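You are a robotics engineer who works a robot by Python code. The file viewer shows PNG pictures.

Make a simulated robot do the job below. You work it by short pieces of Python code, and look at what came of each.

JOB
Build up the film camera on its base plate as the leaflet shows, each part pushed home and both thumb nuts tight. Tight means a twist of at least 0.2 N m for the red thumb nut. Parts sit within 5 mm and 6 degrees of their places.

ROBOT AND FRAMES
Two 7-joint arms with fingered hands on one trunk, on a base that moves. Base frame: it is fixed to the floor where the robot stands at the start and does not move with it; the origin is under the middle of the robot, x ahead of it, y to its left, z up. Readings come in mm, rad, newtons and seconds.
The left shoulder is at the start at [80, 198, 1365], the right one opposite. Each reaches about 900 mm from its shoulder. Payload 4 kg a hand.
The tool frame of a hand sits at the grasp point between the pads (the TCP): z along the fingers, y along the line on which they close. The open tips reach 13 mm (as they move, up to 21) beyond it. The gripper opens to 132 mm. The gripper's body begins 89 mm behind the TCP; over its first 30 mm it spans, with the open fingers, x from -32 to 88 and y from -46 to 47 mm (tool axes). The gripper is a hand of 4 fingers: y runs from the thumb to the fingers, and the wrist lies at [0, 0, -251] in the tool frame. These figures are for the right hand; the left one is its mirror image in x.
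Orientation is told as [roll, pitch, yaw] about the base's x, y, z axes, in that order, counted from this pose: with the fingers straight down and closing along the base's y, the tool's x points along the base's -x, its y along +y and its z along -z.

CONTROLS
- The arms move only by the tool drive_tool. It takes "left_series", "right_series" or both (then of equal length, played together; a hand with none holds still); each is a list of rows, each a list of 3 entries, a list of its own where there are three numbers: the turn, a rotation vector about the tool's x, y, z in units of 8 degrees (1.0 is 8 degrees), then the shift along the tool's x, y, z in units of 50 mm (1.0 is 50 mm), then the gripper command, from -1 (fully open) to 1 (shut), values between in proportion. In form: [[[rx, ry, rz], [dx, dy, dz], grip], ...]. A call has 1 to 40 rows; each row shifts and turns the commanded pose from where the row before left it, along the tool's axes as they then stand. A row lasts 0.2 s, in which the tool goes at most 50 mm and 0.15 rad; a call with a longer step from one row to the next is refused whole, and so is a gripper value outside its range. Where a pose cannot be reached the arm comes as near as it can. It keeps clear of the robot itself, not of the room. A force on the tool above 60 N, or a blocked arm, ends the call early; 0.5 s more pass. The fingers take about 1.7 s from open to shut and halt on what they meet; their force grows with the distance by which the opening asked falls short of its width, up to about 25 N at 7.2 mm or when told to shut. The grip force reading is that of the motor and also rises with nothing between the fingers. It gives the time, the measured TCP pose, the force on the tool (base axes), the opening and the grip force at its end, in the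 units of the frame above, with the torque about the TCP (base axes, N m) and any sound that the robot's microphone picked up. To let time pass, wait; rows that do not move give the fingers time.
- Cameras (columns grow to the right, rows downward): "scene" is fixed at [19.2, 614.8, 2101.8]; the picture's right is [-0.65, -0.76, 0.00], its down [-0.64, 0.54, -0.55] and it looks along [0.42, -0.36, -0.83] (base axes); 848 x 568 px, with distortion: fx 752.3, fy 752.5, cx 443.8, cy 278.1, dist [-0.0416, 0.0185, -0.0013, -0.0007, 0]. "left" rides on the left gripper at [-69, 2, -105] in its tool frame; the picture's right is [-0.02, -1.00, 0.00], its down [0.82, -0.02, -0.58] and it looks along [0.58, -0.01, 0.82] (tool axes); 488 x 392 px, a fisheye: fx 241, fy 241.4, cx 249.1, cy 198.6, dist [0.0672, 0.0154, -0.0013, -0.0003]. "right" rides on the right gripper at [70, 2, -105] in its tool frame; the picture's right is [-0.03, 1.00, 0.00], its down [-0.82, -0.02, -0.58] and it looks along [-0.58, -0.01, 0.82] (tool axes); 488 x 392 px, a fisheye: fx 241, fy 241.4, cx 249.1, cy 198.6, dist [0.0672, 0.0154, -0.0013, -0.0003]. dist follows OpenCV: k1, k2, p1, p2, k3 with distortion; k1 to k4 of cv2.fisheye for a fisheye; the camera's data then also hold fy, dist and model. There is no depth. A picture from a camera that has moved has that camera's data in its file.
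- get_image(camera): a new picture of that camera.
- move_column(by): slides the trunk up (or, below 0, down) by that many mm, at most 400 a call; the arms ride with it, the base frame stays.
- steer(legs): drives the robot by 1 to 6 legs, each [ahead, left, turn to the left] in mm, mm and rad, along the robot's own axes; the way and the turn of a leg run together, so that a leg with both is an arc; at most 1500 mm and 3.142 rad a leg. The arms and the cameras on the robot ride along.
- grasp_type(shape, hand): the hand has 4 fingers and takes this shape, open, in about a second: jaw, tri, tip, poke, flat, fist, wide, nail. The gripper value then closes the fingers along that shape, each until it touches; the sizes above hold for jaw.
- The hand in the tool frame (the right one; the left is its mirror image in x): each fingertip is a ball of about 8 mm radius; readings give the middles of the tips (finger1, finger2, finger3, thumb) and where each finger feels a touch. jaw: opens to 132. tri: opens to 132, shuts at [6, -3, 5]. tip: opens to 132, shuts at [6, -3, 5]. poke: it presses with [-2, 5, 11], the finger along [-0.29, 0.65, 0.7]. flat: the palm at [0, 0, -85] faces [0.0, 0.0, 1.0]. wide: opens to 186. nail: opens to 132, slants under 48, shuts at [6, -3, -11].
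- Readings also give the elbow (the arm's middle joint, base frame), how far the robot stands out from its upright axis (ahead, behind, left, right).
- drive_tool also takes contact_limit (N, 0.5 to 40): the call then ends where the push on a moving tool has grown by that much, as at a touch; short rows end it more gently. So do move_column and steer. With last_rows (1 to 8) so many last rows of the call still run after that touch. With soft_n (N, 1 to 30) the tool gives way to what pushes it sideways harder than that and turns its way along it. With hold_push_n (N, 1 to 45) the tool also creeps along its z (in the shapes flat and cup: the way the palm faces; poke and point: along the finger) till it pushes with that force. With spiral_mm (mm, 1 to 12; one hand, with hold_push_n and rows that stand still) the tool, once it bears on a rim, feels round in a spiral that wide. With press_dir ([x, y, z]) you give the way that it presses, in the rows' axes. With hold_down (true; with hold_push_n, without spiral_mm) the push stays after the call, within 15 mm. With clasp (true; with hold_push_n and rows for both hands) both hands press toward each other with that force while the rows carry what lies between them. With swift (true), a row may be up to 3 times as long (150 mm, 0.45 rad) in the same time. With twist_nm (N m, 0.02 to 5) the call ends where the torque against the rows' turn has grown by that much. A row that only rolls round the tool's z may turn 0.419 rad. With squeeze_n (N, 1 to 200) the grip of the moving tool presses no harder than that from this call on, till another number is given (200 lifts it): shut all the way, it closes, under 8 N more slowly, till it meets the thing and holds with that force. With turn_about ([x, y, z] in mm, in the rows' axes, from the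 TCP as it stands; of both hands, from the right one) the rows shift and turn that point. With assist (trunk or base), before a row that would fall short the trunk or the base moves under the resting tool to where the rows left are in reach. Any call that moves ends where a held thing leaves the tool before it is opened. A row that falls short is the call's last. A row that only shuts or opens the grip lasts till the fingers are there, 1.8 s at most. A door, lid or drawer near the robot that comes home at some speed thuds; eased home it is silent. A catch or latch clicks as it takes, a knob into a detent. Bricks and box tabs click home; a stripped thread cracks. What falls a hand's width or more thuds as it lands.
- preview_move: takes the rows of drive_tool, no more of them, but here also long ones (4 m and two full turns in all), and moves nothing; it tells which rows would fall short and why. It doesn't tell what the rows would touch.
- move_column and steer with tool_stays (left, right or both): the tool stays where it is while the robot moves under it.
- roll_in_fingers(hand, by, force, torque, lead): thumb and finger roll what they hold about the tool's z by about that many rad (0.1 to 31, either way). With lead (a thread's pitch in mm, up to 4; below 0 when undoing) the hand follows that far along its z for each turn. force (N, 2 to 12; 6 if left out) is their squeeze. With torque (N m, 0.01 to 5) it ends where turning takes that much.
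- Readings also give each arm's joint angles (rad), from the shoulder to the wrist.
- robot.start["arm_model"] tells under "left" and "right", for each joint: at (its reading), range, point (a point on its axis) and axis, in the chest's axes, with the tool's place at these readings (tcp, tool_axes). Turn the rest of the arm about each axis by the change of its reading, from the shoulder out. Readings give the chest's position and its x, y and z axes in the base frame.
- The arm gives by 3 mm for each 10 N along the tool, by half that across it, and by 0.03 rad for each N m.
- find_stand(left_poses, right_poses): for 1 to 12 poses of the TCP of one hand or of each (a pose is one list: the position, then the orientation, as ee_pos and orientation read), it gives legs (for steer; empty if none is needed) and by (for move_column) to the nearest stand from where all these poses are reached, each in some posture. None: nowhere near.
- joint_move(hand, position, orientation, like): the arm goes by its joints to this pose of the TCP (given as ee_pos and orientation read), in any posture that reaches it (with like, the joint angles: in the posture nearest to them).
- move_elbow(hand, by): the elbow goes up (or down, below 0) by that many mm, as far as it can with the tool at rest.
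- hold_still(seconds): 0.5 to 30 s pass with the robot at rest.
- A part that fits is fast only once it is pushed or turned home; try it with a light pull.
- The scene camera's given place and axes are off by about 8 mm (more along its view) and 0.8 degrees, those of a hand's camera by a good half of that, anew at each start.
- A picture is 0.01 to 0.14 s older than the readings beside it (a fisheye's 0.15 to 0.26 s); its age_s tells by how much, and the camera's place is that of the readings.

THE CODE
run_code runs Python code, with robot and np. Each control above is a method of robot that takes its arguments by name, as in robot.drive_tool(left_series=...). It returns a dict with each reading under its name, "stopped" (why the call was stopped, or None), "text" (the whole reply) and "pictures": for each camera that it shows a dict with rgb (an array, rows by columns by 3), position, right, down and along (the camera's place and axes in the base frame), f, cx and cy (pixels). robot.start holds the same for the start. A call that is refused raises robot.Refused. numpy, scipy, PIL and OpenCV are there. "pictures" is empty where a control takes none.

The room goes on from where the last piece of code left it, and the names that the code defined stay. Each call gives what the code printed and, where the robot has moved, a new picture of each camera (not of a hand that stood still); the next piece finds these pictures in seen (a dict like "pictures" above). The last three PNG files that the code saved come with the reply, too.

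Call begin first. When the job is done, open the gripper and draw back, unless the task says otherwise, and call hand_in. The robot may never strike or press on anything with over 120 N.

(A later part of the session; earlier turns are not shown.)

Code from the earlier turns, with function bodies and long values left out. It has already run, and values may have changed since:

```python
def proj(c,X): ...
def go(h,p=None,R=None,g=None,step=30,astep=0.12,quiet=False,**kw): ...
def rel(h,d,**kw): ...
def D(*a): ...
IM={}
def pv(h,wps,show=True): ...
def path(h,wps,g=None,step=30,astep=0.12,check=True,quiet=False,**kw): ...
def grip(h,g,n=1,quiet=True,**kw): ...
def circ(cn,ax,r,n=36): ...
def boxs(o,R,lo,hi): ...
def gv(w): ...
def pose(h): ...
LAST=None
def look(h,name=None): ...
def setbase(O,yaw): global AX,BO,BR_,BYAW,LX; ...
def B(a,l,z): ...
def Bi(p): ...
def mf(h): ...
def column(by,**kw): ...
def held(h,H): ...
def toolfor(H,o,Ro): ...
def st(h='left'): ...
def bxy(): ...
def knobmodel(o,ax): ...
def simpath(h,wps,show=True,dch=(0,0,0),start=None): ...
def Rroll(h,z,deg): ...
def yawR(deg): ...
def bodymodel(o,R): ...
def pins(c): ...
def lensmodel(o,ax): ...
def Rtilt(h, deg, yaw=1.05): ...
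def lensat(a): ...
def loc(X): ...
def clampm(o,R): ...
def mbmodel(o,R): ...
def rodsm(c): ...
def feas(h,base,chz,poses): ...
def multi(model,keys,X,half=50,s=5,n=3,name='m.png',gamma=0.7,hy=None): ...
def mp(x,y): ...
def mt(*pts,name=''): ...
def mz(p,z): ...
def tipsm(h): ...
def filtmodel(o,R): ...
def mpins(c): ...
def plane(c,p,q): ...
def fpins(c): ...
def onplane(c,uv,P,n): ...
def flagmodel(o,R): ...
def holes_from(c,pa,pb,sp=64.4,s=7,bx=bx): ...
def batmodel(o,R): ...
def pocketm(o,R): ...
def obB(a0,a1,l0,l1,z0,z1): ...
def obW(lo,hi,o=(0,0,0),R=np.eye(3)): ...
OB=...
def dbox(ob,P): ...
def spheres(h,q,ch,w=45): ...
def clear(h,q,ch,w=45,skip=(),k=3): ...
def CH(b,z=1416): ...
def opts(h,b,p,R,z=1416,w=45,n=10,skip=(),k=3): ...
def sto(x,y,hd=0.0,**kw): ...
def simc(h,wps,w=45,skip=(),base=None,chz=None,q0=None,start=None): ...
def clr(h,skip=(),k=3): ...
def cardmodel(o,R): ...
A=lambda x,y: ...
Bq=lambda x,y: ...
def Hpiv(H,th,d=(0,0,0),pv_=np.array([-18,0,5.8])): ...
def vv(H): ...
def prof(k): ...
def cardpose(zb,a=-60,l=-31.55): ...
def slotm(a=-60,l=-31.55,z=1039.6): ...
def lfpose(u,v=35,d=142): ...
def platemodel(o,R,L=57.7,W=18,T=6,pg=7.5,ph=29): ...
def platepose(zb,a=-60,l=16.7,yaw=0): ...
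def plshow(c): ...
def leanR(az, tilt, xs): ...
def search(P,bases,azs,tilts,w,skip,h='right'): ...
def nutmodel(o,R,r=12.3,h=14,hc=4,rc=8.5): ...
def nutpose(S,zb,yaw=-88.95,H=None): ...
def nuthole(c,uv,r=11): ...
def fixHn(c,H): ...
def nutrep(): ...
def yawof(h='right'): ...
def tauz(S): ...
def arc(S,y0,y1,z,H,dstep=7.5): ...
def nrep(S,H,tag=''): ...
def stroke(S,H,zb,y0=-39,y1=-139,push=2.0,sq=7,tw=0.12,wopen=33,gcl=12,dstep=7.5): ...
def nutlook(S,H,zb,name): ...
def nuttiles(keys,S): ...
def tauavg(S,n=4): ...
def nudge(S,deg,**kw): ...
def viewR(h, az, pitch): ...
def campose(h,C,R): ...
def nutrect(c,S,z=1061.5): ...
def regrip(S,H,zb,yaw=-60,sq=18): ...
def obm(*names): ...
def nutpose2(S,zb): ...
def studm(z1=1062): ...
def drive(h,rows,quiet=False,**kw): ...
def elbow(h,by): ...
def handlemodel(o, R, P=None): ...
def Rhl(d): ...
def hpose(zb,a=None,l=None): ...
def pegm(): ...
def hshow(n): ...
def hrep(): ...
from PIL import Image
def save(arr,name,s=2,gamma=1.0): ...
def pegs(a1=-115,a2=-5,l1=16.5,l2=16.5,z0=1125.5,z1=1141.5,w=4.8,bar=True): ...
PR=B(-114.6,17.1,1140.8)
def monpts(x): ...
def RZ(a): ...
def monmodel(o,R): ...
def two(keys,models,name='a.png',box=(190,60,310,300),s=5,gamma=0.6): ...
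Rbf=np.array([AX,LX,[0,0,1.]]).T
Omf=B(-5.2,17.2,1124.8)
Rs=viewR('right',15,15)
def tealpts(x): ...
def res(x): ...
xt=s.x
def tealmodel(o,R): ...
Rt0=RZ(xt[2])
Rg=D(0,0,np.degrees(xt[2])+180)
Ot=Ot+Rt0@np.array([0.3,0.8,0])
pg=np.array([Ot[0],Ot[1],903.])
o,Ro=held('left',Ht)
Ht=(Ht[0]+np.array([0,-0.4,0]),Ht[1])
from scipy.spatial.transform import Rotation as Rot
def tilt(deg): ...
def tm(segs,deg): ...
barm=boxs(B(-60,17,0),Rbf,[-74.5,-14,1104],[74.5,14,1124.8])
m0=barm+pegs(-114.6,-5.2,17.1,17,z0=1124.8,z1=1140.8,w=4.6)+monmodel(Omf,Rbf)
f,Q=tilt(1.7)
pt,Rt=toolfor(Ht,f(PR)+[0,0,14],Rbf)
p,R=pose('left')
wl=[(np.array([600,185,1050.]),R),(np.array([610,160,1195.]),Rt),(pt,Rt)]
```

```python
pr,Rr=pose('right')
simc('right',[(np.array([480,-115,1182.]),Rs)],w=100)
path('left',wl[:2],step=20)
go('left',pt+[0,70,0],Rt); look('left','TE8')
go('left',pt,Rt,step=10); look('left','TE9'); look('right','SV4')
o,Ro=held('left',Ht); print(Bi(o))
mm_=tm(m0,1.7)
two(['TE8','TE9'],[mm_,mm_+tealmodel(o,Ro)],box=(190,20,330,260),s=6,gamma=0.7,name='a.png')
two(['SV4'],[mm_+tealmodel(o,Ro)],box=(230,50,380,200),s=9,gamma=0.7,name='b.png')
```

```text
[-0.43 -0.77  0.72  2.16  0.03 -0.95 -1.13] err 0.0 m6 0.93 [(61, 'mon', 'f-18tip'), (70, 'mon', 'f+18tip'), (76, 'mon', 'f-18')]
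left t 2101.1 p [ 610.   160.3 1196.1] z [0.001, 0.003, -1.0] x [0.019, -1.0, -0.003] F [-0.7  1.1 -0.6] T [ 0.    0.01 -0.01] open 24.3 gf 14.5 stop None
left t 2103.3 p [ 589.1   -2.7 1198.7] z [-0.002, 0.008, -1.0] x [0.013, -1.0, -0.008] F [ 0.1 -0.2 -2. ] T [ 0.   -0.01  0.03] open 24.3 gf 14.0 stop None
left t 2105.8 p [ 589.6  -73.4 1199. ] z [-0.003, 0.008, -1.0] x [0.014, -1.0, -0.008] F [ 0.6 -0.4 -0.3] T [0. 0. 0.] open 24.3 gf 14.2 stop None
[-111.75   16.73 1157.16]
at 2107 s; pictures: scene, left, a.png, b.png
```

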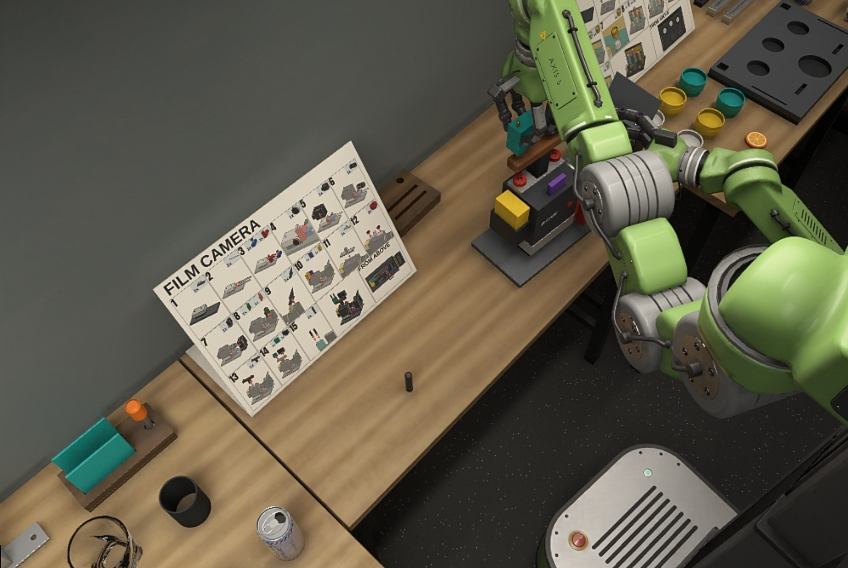

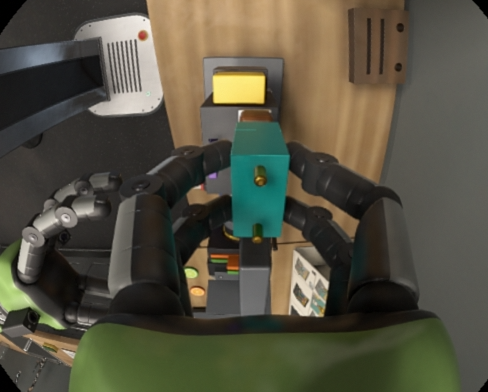

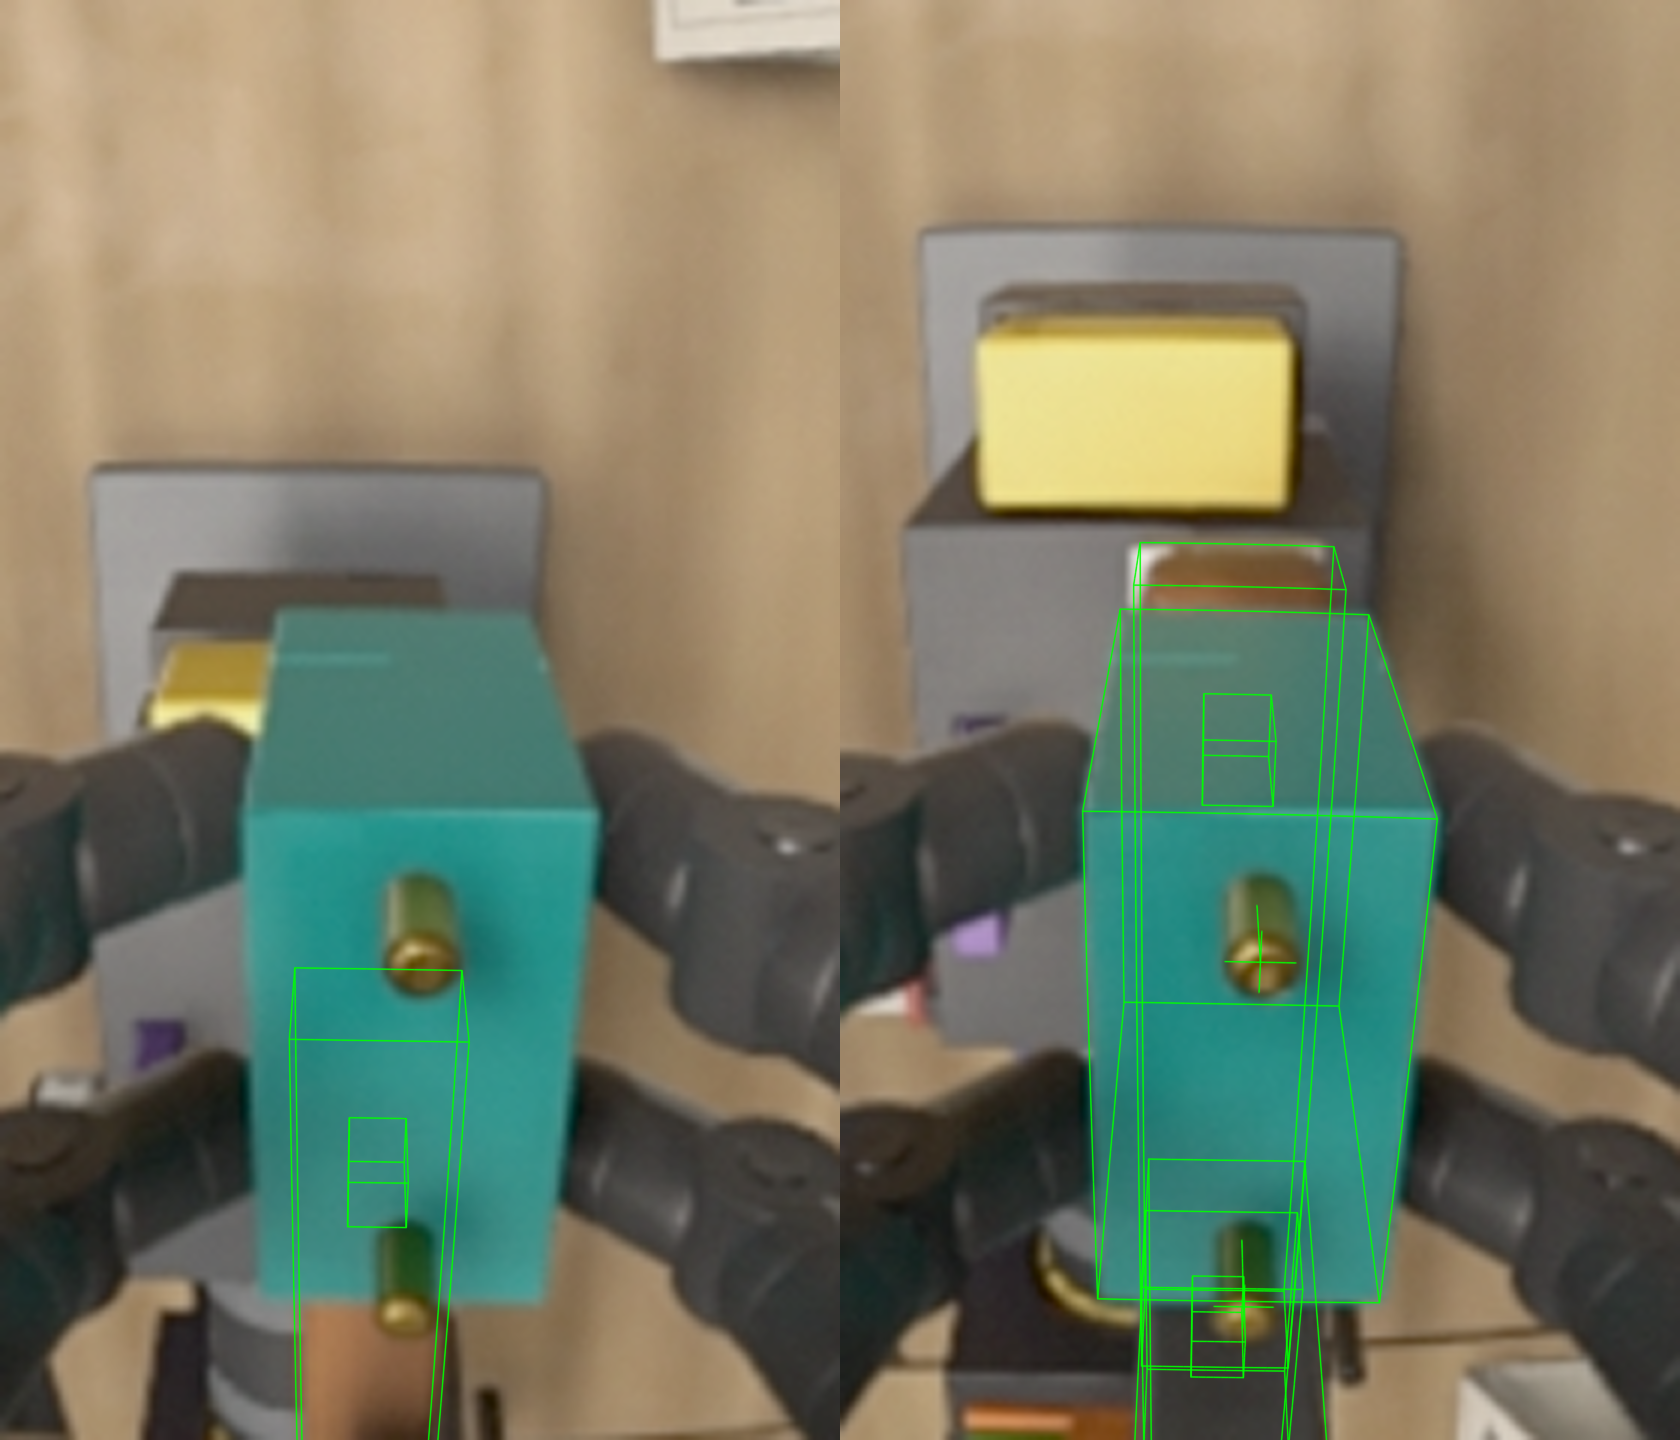

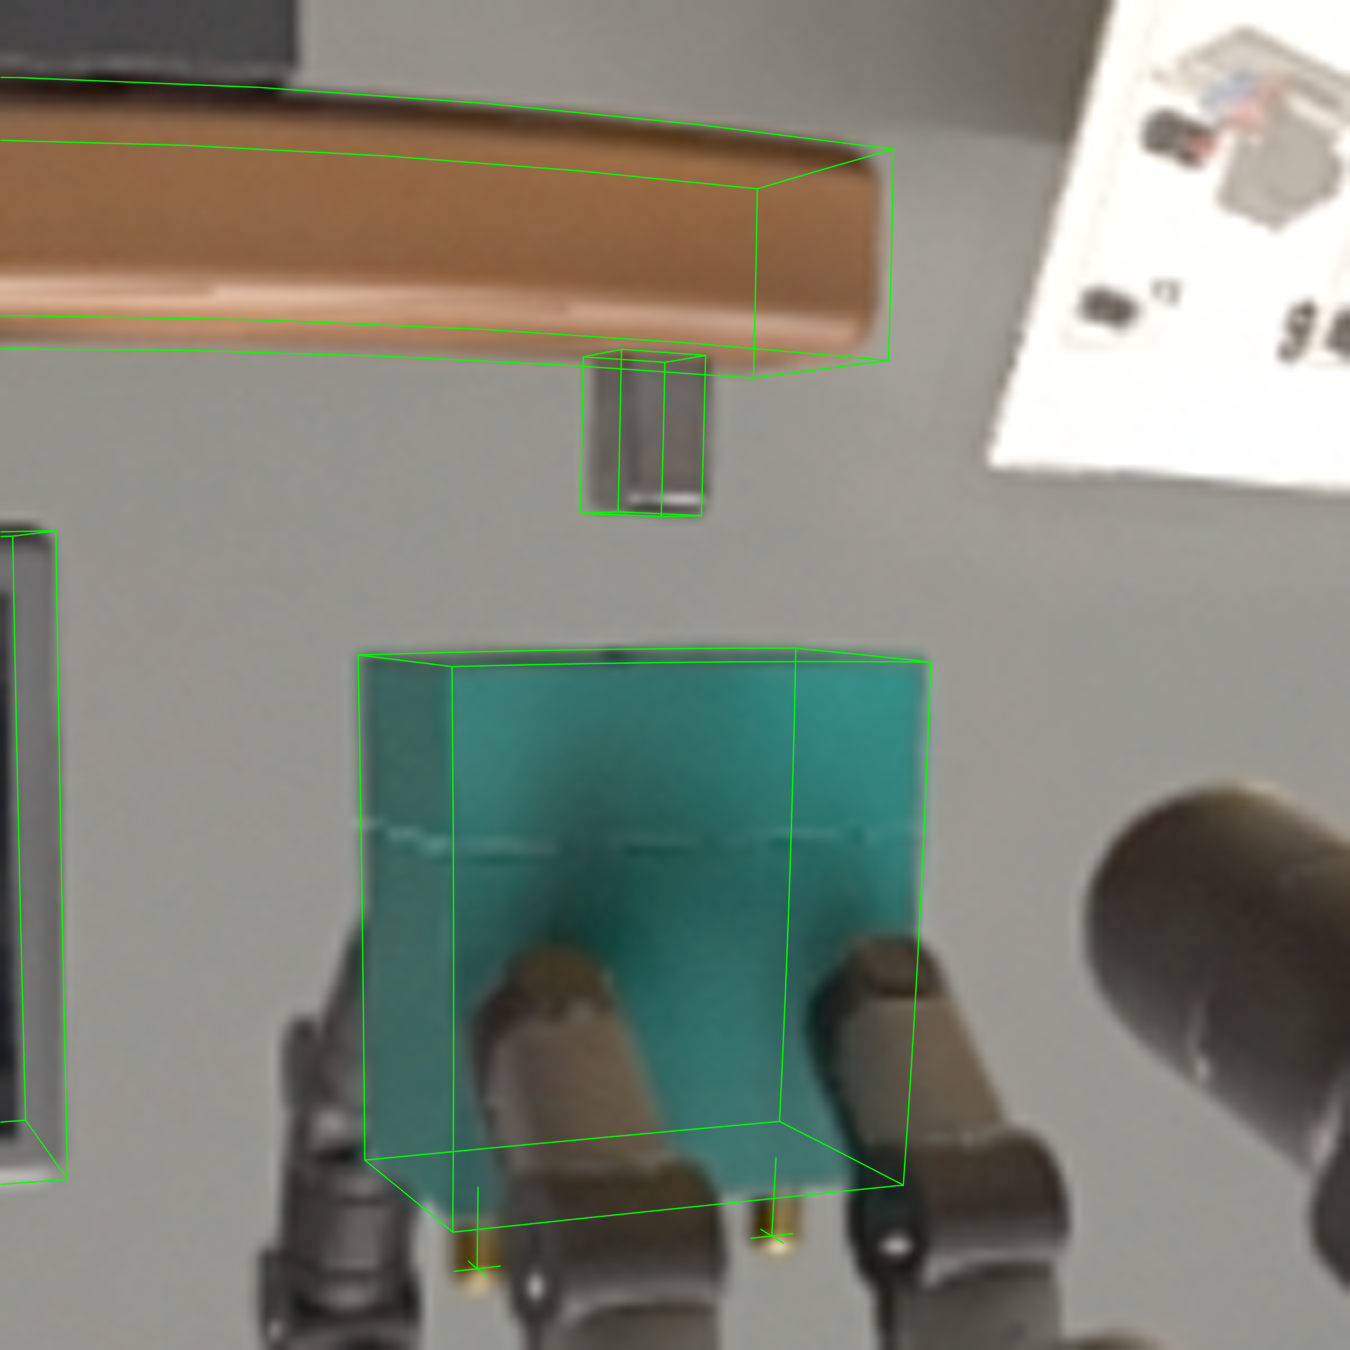

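```python
pc=pt-0.4*AX+0.2*LX
go('left',pc-[0,0,10],Rt,step=3,quiet=True); o,Ro=held('left',Ht); print(Bi(o))
pe=pc.copy(); pe[2]=1129+42
go('left',pe,Rt,step=1.5,contact_limit=3)
o,Ro=held('left',Ht); print(Bi(o)); mf('left'); look('right','SV5')
two(['SV5'],[mm_+tealmodel(o,Ro)],box=(230,50,380,200),s=7,gamma=0.7,name='b.png')
```

```text
[-112.37   17.8  1146.88]
left t 2110.8 p [ 590.2  -72.9 1171.1] z [-0.003, 0.008, -1.0] x [0.017, -1.0, -0.008] F [-2.   0.4 -1. ] T [ 0.02  0.02 -0.02] open 24.3 gf 13.7 stop None
[-112.32   17.5  1129.18]
meanF [-1.07  0.27 -0.82] T [0.   0.03 0.03] B [-112.1   17.  1171.1]
at 2112 s; pictures: scene, left, b.png
```

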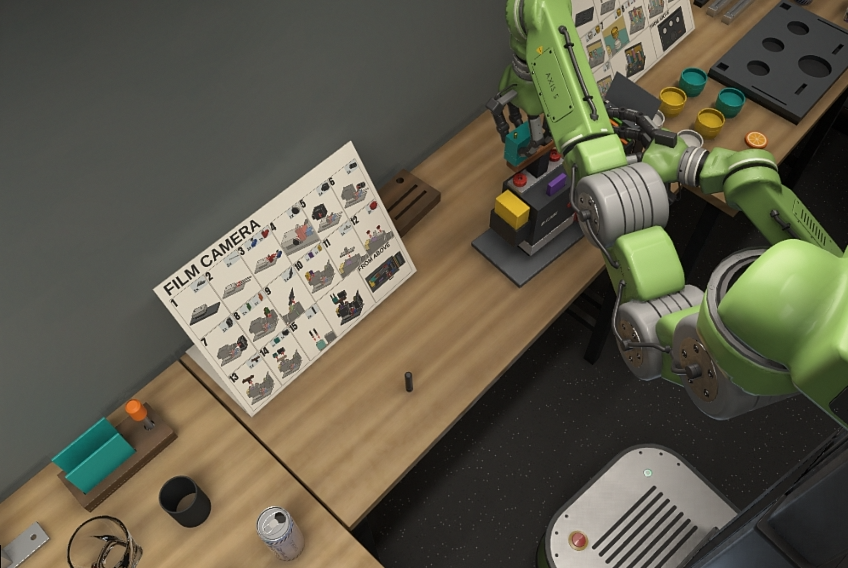

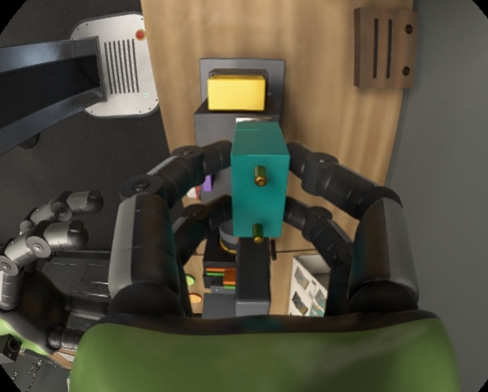

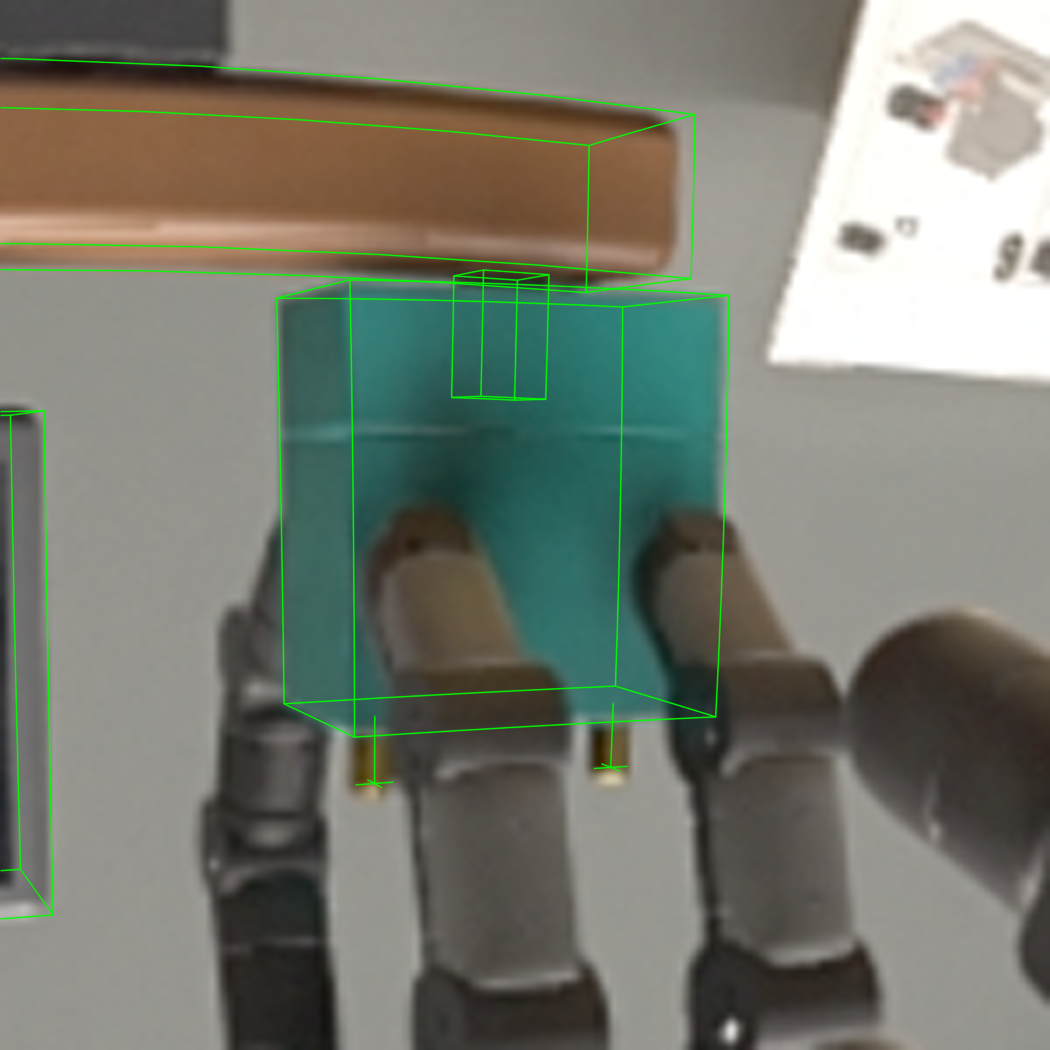

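```python
pe=pe-0.4*LX
for dz,da in [(1.5,0),(1,0.5),(1,0.8),(1,0.7),(0.8,0.2),(0.8,0),(0.8,0),(0.8,0)]:
    pe=pe-[0,0,dz]-da*AX
    go('left',pe,Rt,step=1.0,quiet=True); f_=mf('left')
    if f_[2]>6: break
o,Ro=held('left',Ht); print(Bi(o)); look('right','SV6')
two(['SV6'],[m0+tealmodel(o,Ro)],box=(100,20,380,200),s=6,gamma=0.7,name='b.png')
```

```text
meanF [-0.26  1.41 -0.88] T [0.08 0.01 0.04] B [-112.1   16.5 1169.5]
meanF [-0.06  0.3  -0.38] T [0.03 0.01 0.01] B [-112.5   16.5 1168.6]
meanF [-0.26  0.81 -0.06] T [0.05 0.01 0.03] B [-113.3   16.5 1167.6]
meanF [0.21 0.72 0.38] T [ 0.08 -0.03 -0.01] B [-114.2   16.3 1166.6]
meanF [0.03 0.66 0.78] T [ 0.04 -0.01 -0.01] B [-114.5   16.3 1165.9]
meanF [0.13 0.33 1.67] T [-0.01 -0.05  0.01] B [-114.4   16.3 1165.2]
meanF [-0.34  1.06  5.64] T [ 0.01  0.01 -0.01] B [-114.6   16.3 1165.6]
meanF [-0.53  2.87  9.  ] T [0.02 0.02 0.  ] B [-114.5   16.3 1165. ]
[-114.73   17.07 1123.01]
at 2121 s; pictures: scene, left, b.png
```

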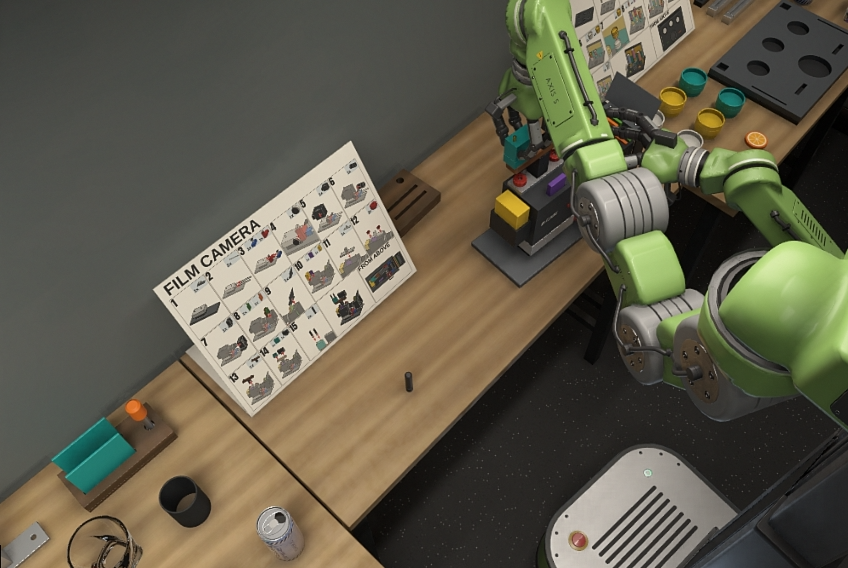

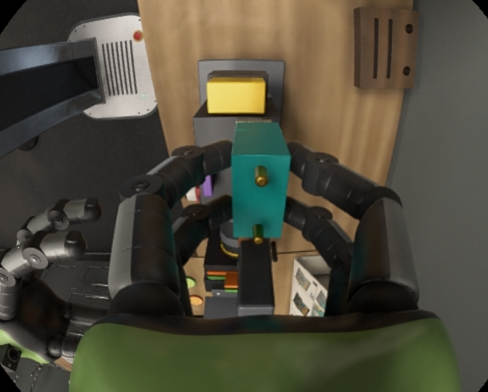

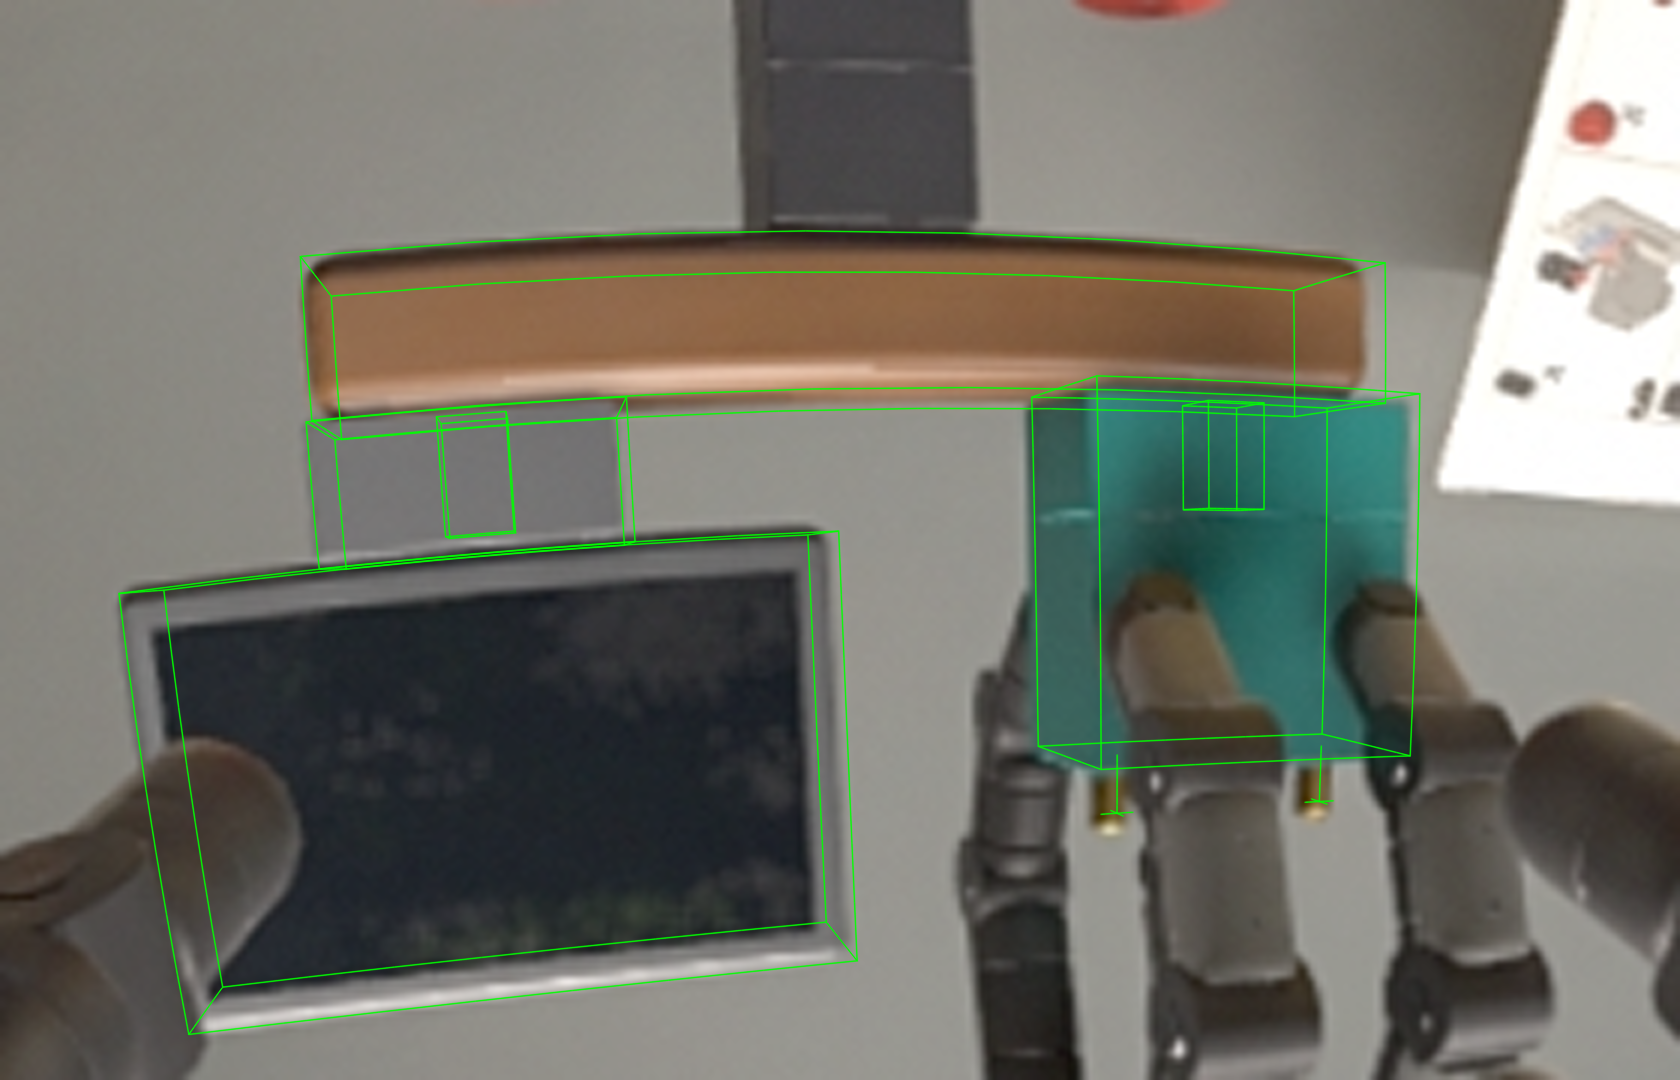

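```python
pe=pe+[0,0,1.6]
go('left',pe,Rt,step=1,quiet=True); mf('left')
grip('left',gv(34),2); grip('left',gv(54),1)
pu=pe.copy(); pu[2]=1225
go('left',pu,Rt,step=10,contact_limit=4); look('left','TE10'); look('right','SV7')
Otf=B(-114.6,17.1,1124.8)
m1=m0+tealmodel(Otf,Rbf)
OB['teal']=(B(-114,17.1,0),Rbf,np.array([-27,-14,1125.]),np.array([27,14,1191.]))
two(['SV7'],[m1],box=(100,20,380,200),s=6,gamma=0.7,name='b.png')
two(['TE10'],[m1],box=(190,60,330,260),s=6,gamma=0.7,name='a.png')
```

```text
meanF [-0.31  2.58  8.42] T [ 0.05 -0.05 -0.01] B [-114.5   16.3 1165.5]
left t 2128.5 p [ 588.9  -73.7 1219.5] z [-0.003, 0.007, -1.0] x [0.014, -1.0, -0.007] F [-0.2 -0.4 -0.8] T [-0.03  0.01  0.  ] open 53.7 gf 0.0 stop None
at 2129 s; pictures: scene, left, b.png, a.png
```

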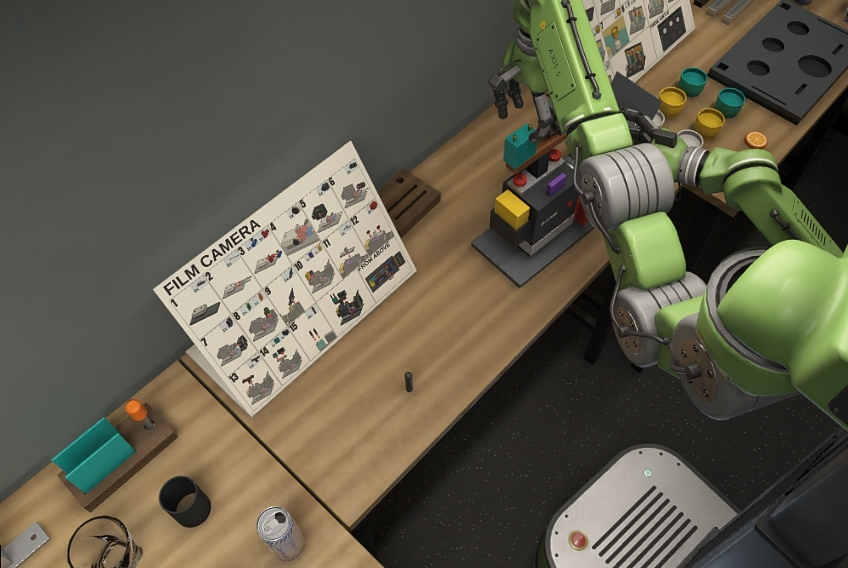

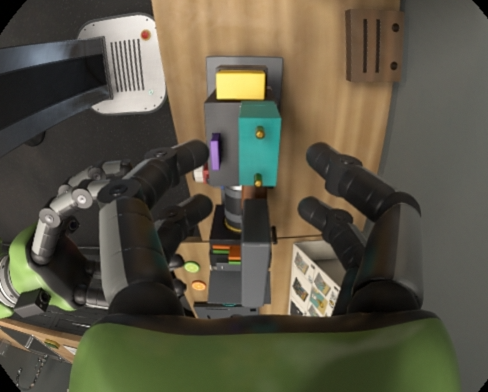

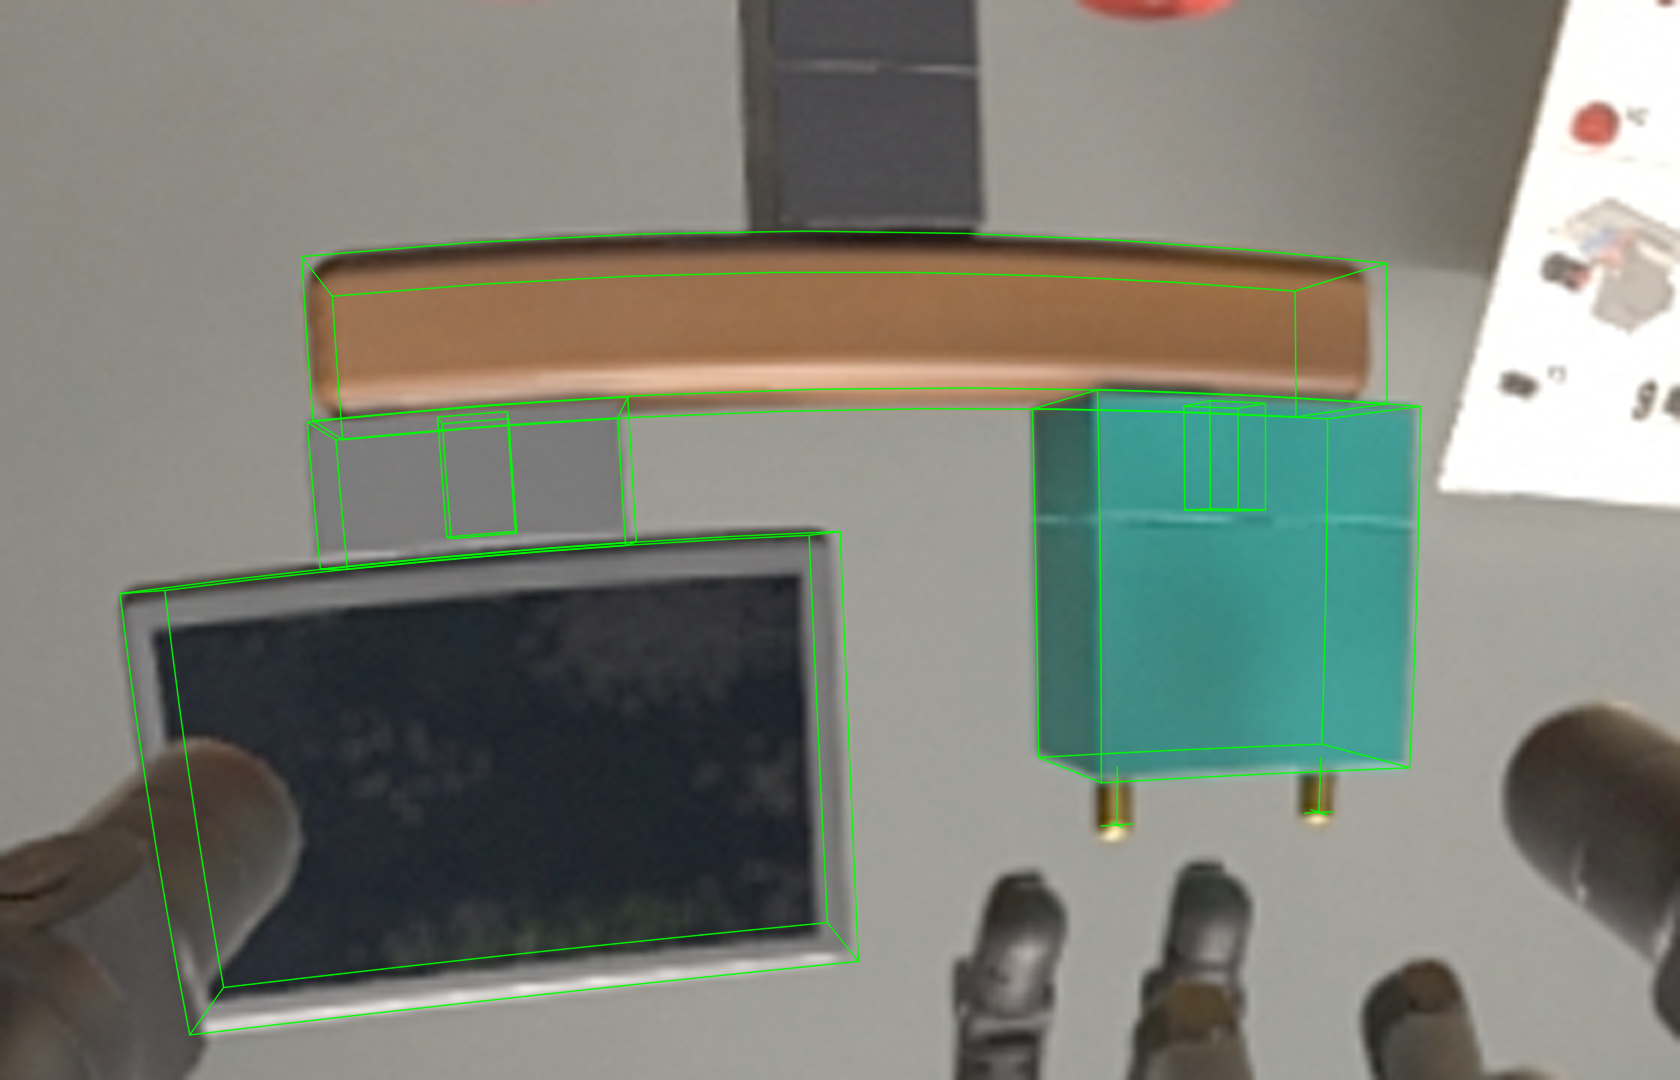

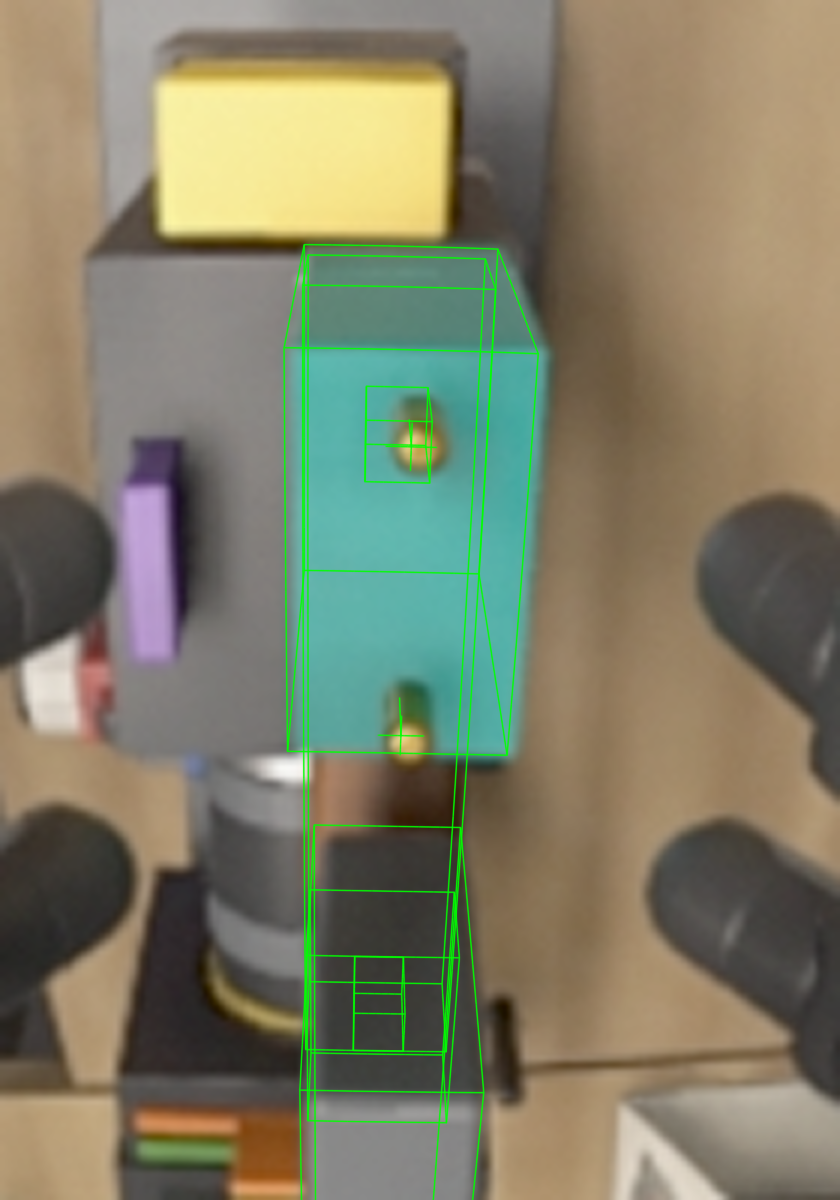

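```python
column(30)
A2=np.array([480.2,281.5,860.8])
Ra0=D(0,0,110)
wl=[(np.array([590,60,1240.]),D(0,0,95)),(np.array([540,220,1120.]),Ra0),(A2+[0,0,120]-18*Ra0[:,0],Ra0),(A2+[-10,0,115],D(0,0,180)),(A2+[0,-10,115],D(0,0,230))]
simc('left',wl,w=54)
print(pose('right')[0])
```

```text
>> right hand out of reach, approached as far as the arm can: row 1
chest [-5.0, -59.6, 1428.9] stop None
left t 2130.5 p [ 588.7  -74.2 1241.1] z [-0.004, 0.007, -1.0] x [0.014, -1.0, -0.007] F [ 0.2 -0.4 -0.1] T [ 0.02  0.   -0.01] open 53.7 gf 0.0 stop None
right t 2130.5 p [ 493.2 -147.1 1205.8] z [0.932, 0.255, -0.259] x [-0.251, -0.064, -0.966] F [-0.2  0.  -0.5] T [ 0.   -0.03  0.  ] open 98.1 gf 0.1 stop None
[-0.15  0.57  1.37  0.11  1.26 -2.83 -1.64] err 0.0 m6 2.76 [(41, 'teal', 'f+18tip'), (46, 'teal', 'f-18tip'), (60, 'teal', 'f+18')]
[ 0.18  0.06  1.37  0.57  1.14 -2.69 -1.83] err 0.0 m6 2.69 [(106, 'teal', 'f+18tip'), (111, 'teal', 'f+18'), (141, 'bar', 'f+18tip')]
[ 0.38 -0.13  0.98  1.01  0.89 -2.37 -2.29] err 0.0 m6 2.37 [(55, 'ant2', 'f+18tip'), (62, 'ant2', 'f-18tip'), (74, 'ant2', 'f+18')]
[ 0.35 -0.24  1.17  0.86  0.81 -2.25 -1.11] err 0.0 m6 2.25 [(51, 'ant2', 'f+18tip'), (54, 'ant2', 'f-18tip'), (70, 'ant2', 'f+18')]
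[ 0.32 -0.25  1.28  0.71  0.76 -2.17 -0.26] err 0.0 m6 2.17 [(48, 'ant2', 'f+18tip'), (53, 'ant2', 'f-18tip'), (67, 'ant2', 'f+18')]
[ 493.2 -147.1 1205.8]
at 2130 s; pictures: scene, right, left
```

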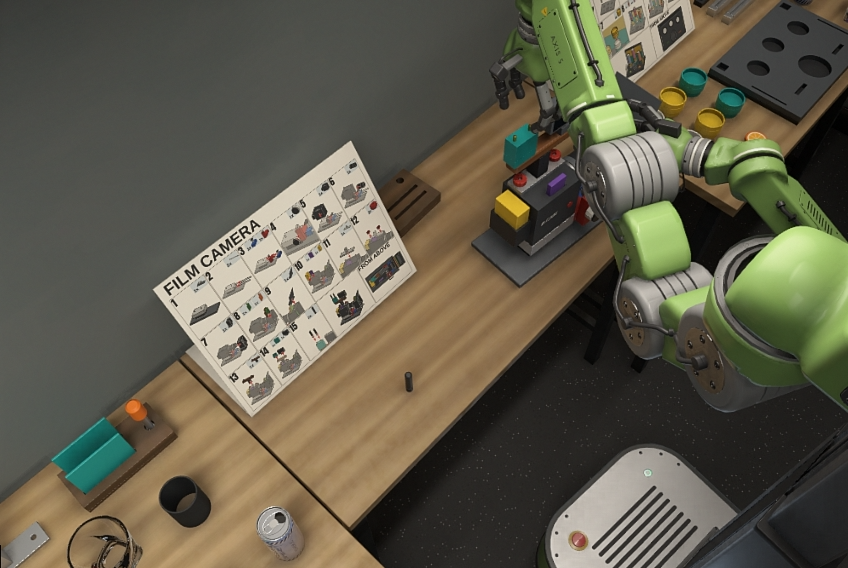

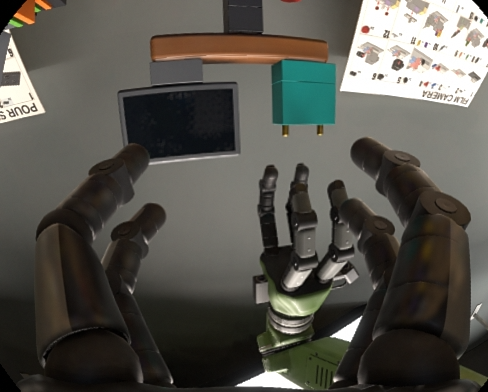

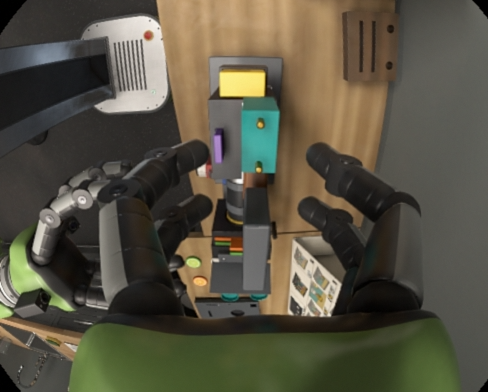

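```python
look('left','AN0'); look('right','SV8')
path('left',wl[:3],g=gv(70)); look('left','AN1')
go('left',*wl[3]); look('left','AN2')
go('left',*wl[4]); look('left','AN3')
antm=lambda o,R=np.eye(3),h=54,r=5.5: circ(o,R[:,2],r)+circ(o+h*R[:,2],R[:,2],r)+[(o,o+h*R[:,2])]
multi(antm(A2),['AN1','AN2','AN3'],A2+[0,0,27],half=45,s=3,n=3,name='a.png',gamma=0.7)
multi([],['AN1','AN2','AN3'],A2+[0,0,27],half=45,s=3,n=3,name='b.png',gamma=0.55)
```

```text
left t 2136.0 p [473.3 300.1 981.2] z [0.001, 0.001, -1.0] x [0.341, -0.94, -0.0] F [-0.3  0.2  0.3] T [-0.01  0.02  0.  ] open 69.2 gf 0.0 stop None
left t 2139.2 p [470.2 281.1 976.4] z [-0.009, -0.001, -1.0] x [1.0, 0.003, -0.009] F [ 0.1 -0.5  0.2] T [-0.02 -0.04  0.  ] open 69.2 gf 0.2 stop None
left t 2141.6 p [480.2 271.1 975.6] z [0.001, 0.001, -1.0] x [0.642, 0.767, 0.001] F [ 0.6  0.6 -0.8] T [0.   0.01 0.  ] open 69.2 gf 0.1 stop None
Traceback (most recent call last):
  File "code333", line 6, in <module>
    multi(antm(A2),['AN1','AN2','AN3'],A2+[0,0,27],half=45,s=3,n=3,name='a.png',gamma=0.7)
          ~~~~^^^^
  File "code333", line 5, in <lambda>
    antm=lambda o,R=np.eye(3),h=54,r=5.5: circ(o,R[:,2],r)+circ(o+h*R[:,2],R[:,2],r)+[(o,o+h*R[:,2])]
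                                          ~~~~~~~~~~~~~~~~~~~~~~~~~~~~~~~~~~~~~~~~~~^~~~~~~~~~~~~~~~~
ValueError: operands could not be broadcast together with shapes (37,3) (1,2,3)
at 2142 s; pictures: scene, left
```

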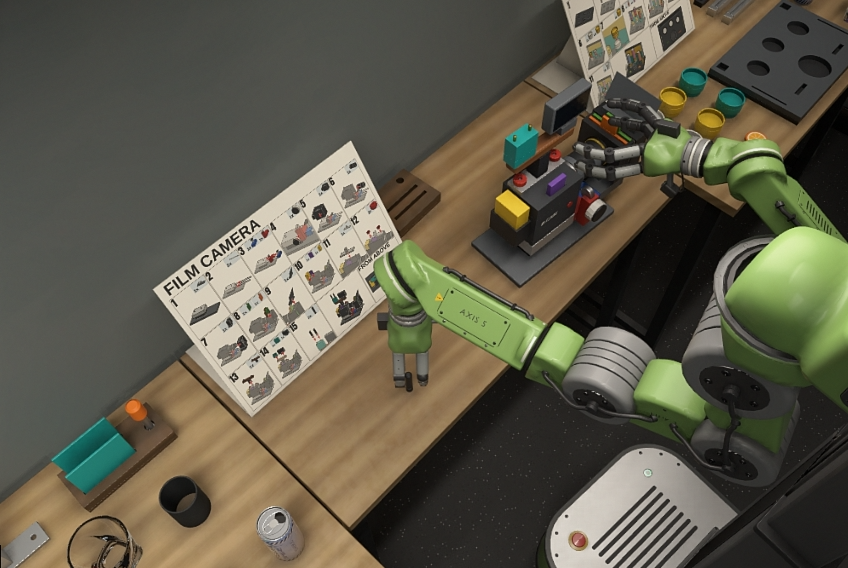

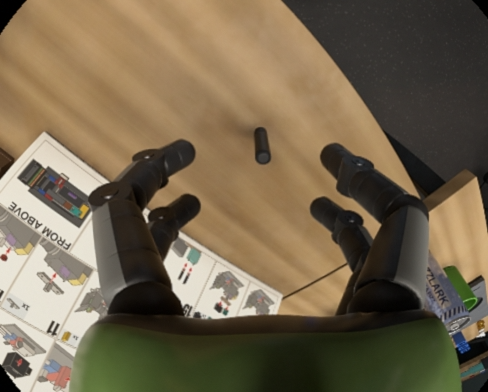

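```python
def cseg(c,ax,r,n=16):
    P=circ(c,np.array(ax,float),r,n); return [(P[i],P[i+1]) for i in range(len(P)-1)]
def antm(o,R=np.eye(3),h=54,r=5.5):
    return cseg(o,R[:,2],r)+cseg(o+h*R[:,2],R[:,2],r)
multi(antm(A2),['AN1','AN2','AN3'],A2+[0,0,27],half=32,s=5,n=3,name='a.png',gamma=0.6)
print(Image.open('a.png').size)
def crops(keys,X,half,s,name,model=[],gamma=0.6):
    ims=[]
    for k in keys:
        u=np.round(np.ravel(proj(IM[k],X))).astype(int)
        hx,hy=(half,half) if np.isscalar(half) else half
        x0=int(np.clip(u[0]-hx,0,IM[k]['rgb'].shape[1]-2*hx)); y0=int(np.clip(u[1]-hy,0,IM[k]['rgb'].shape[0]-2*hy))
        two([k],[model(k) if callable(model) else model],name=name,box=(x0,y0,x0+2*hx,y0+2*hy),s=s,gamma=gamma); ims.append(np.array(Image.open(name).convert('RGB')))
        print(k,'origin',x0,y0)
    Image.fromarray(np.hstack(ims)).save(name)
crops(['AN1','AN2','AN3'],A2+[0,0,27],(22,36),13,'a.png',antm(A2))
crops(['AN1','AN2','AN3'],A2+[0,0,27],(22,36),13,'b.png',[],0.5)
```

```text
(1920, 640)
AN1 origin 231 116
AN2 origin 233 109
AN3 origin 239 106
AN1 origin 231 116
AN2 origin 233 109
AN3 origin 239 106
at 2142 s; pictures: a.png, b.png
```

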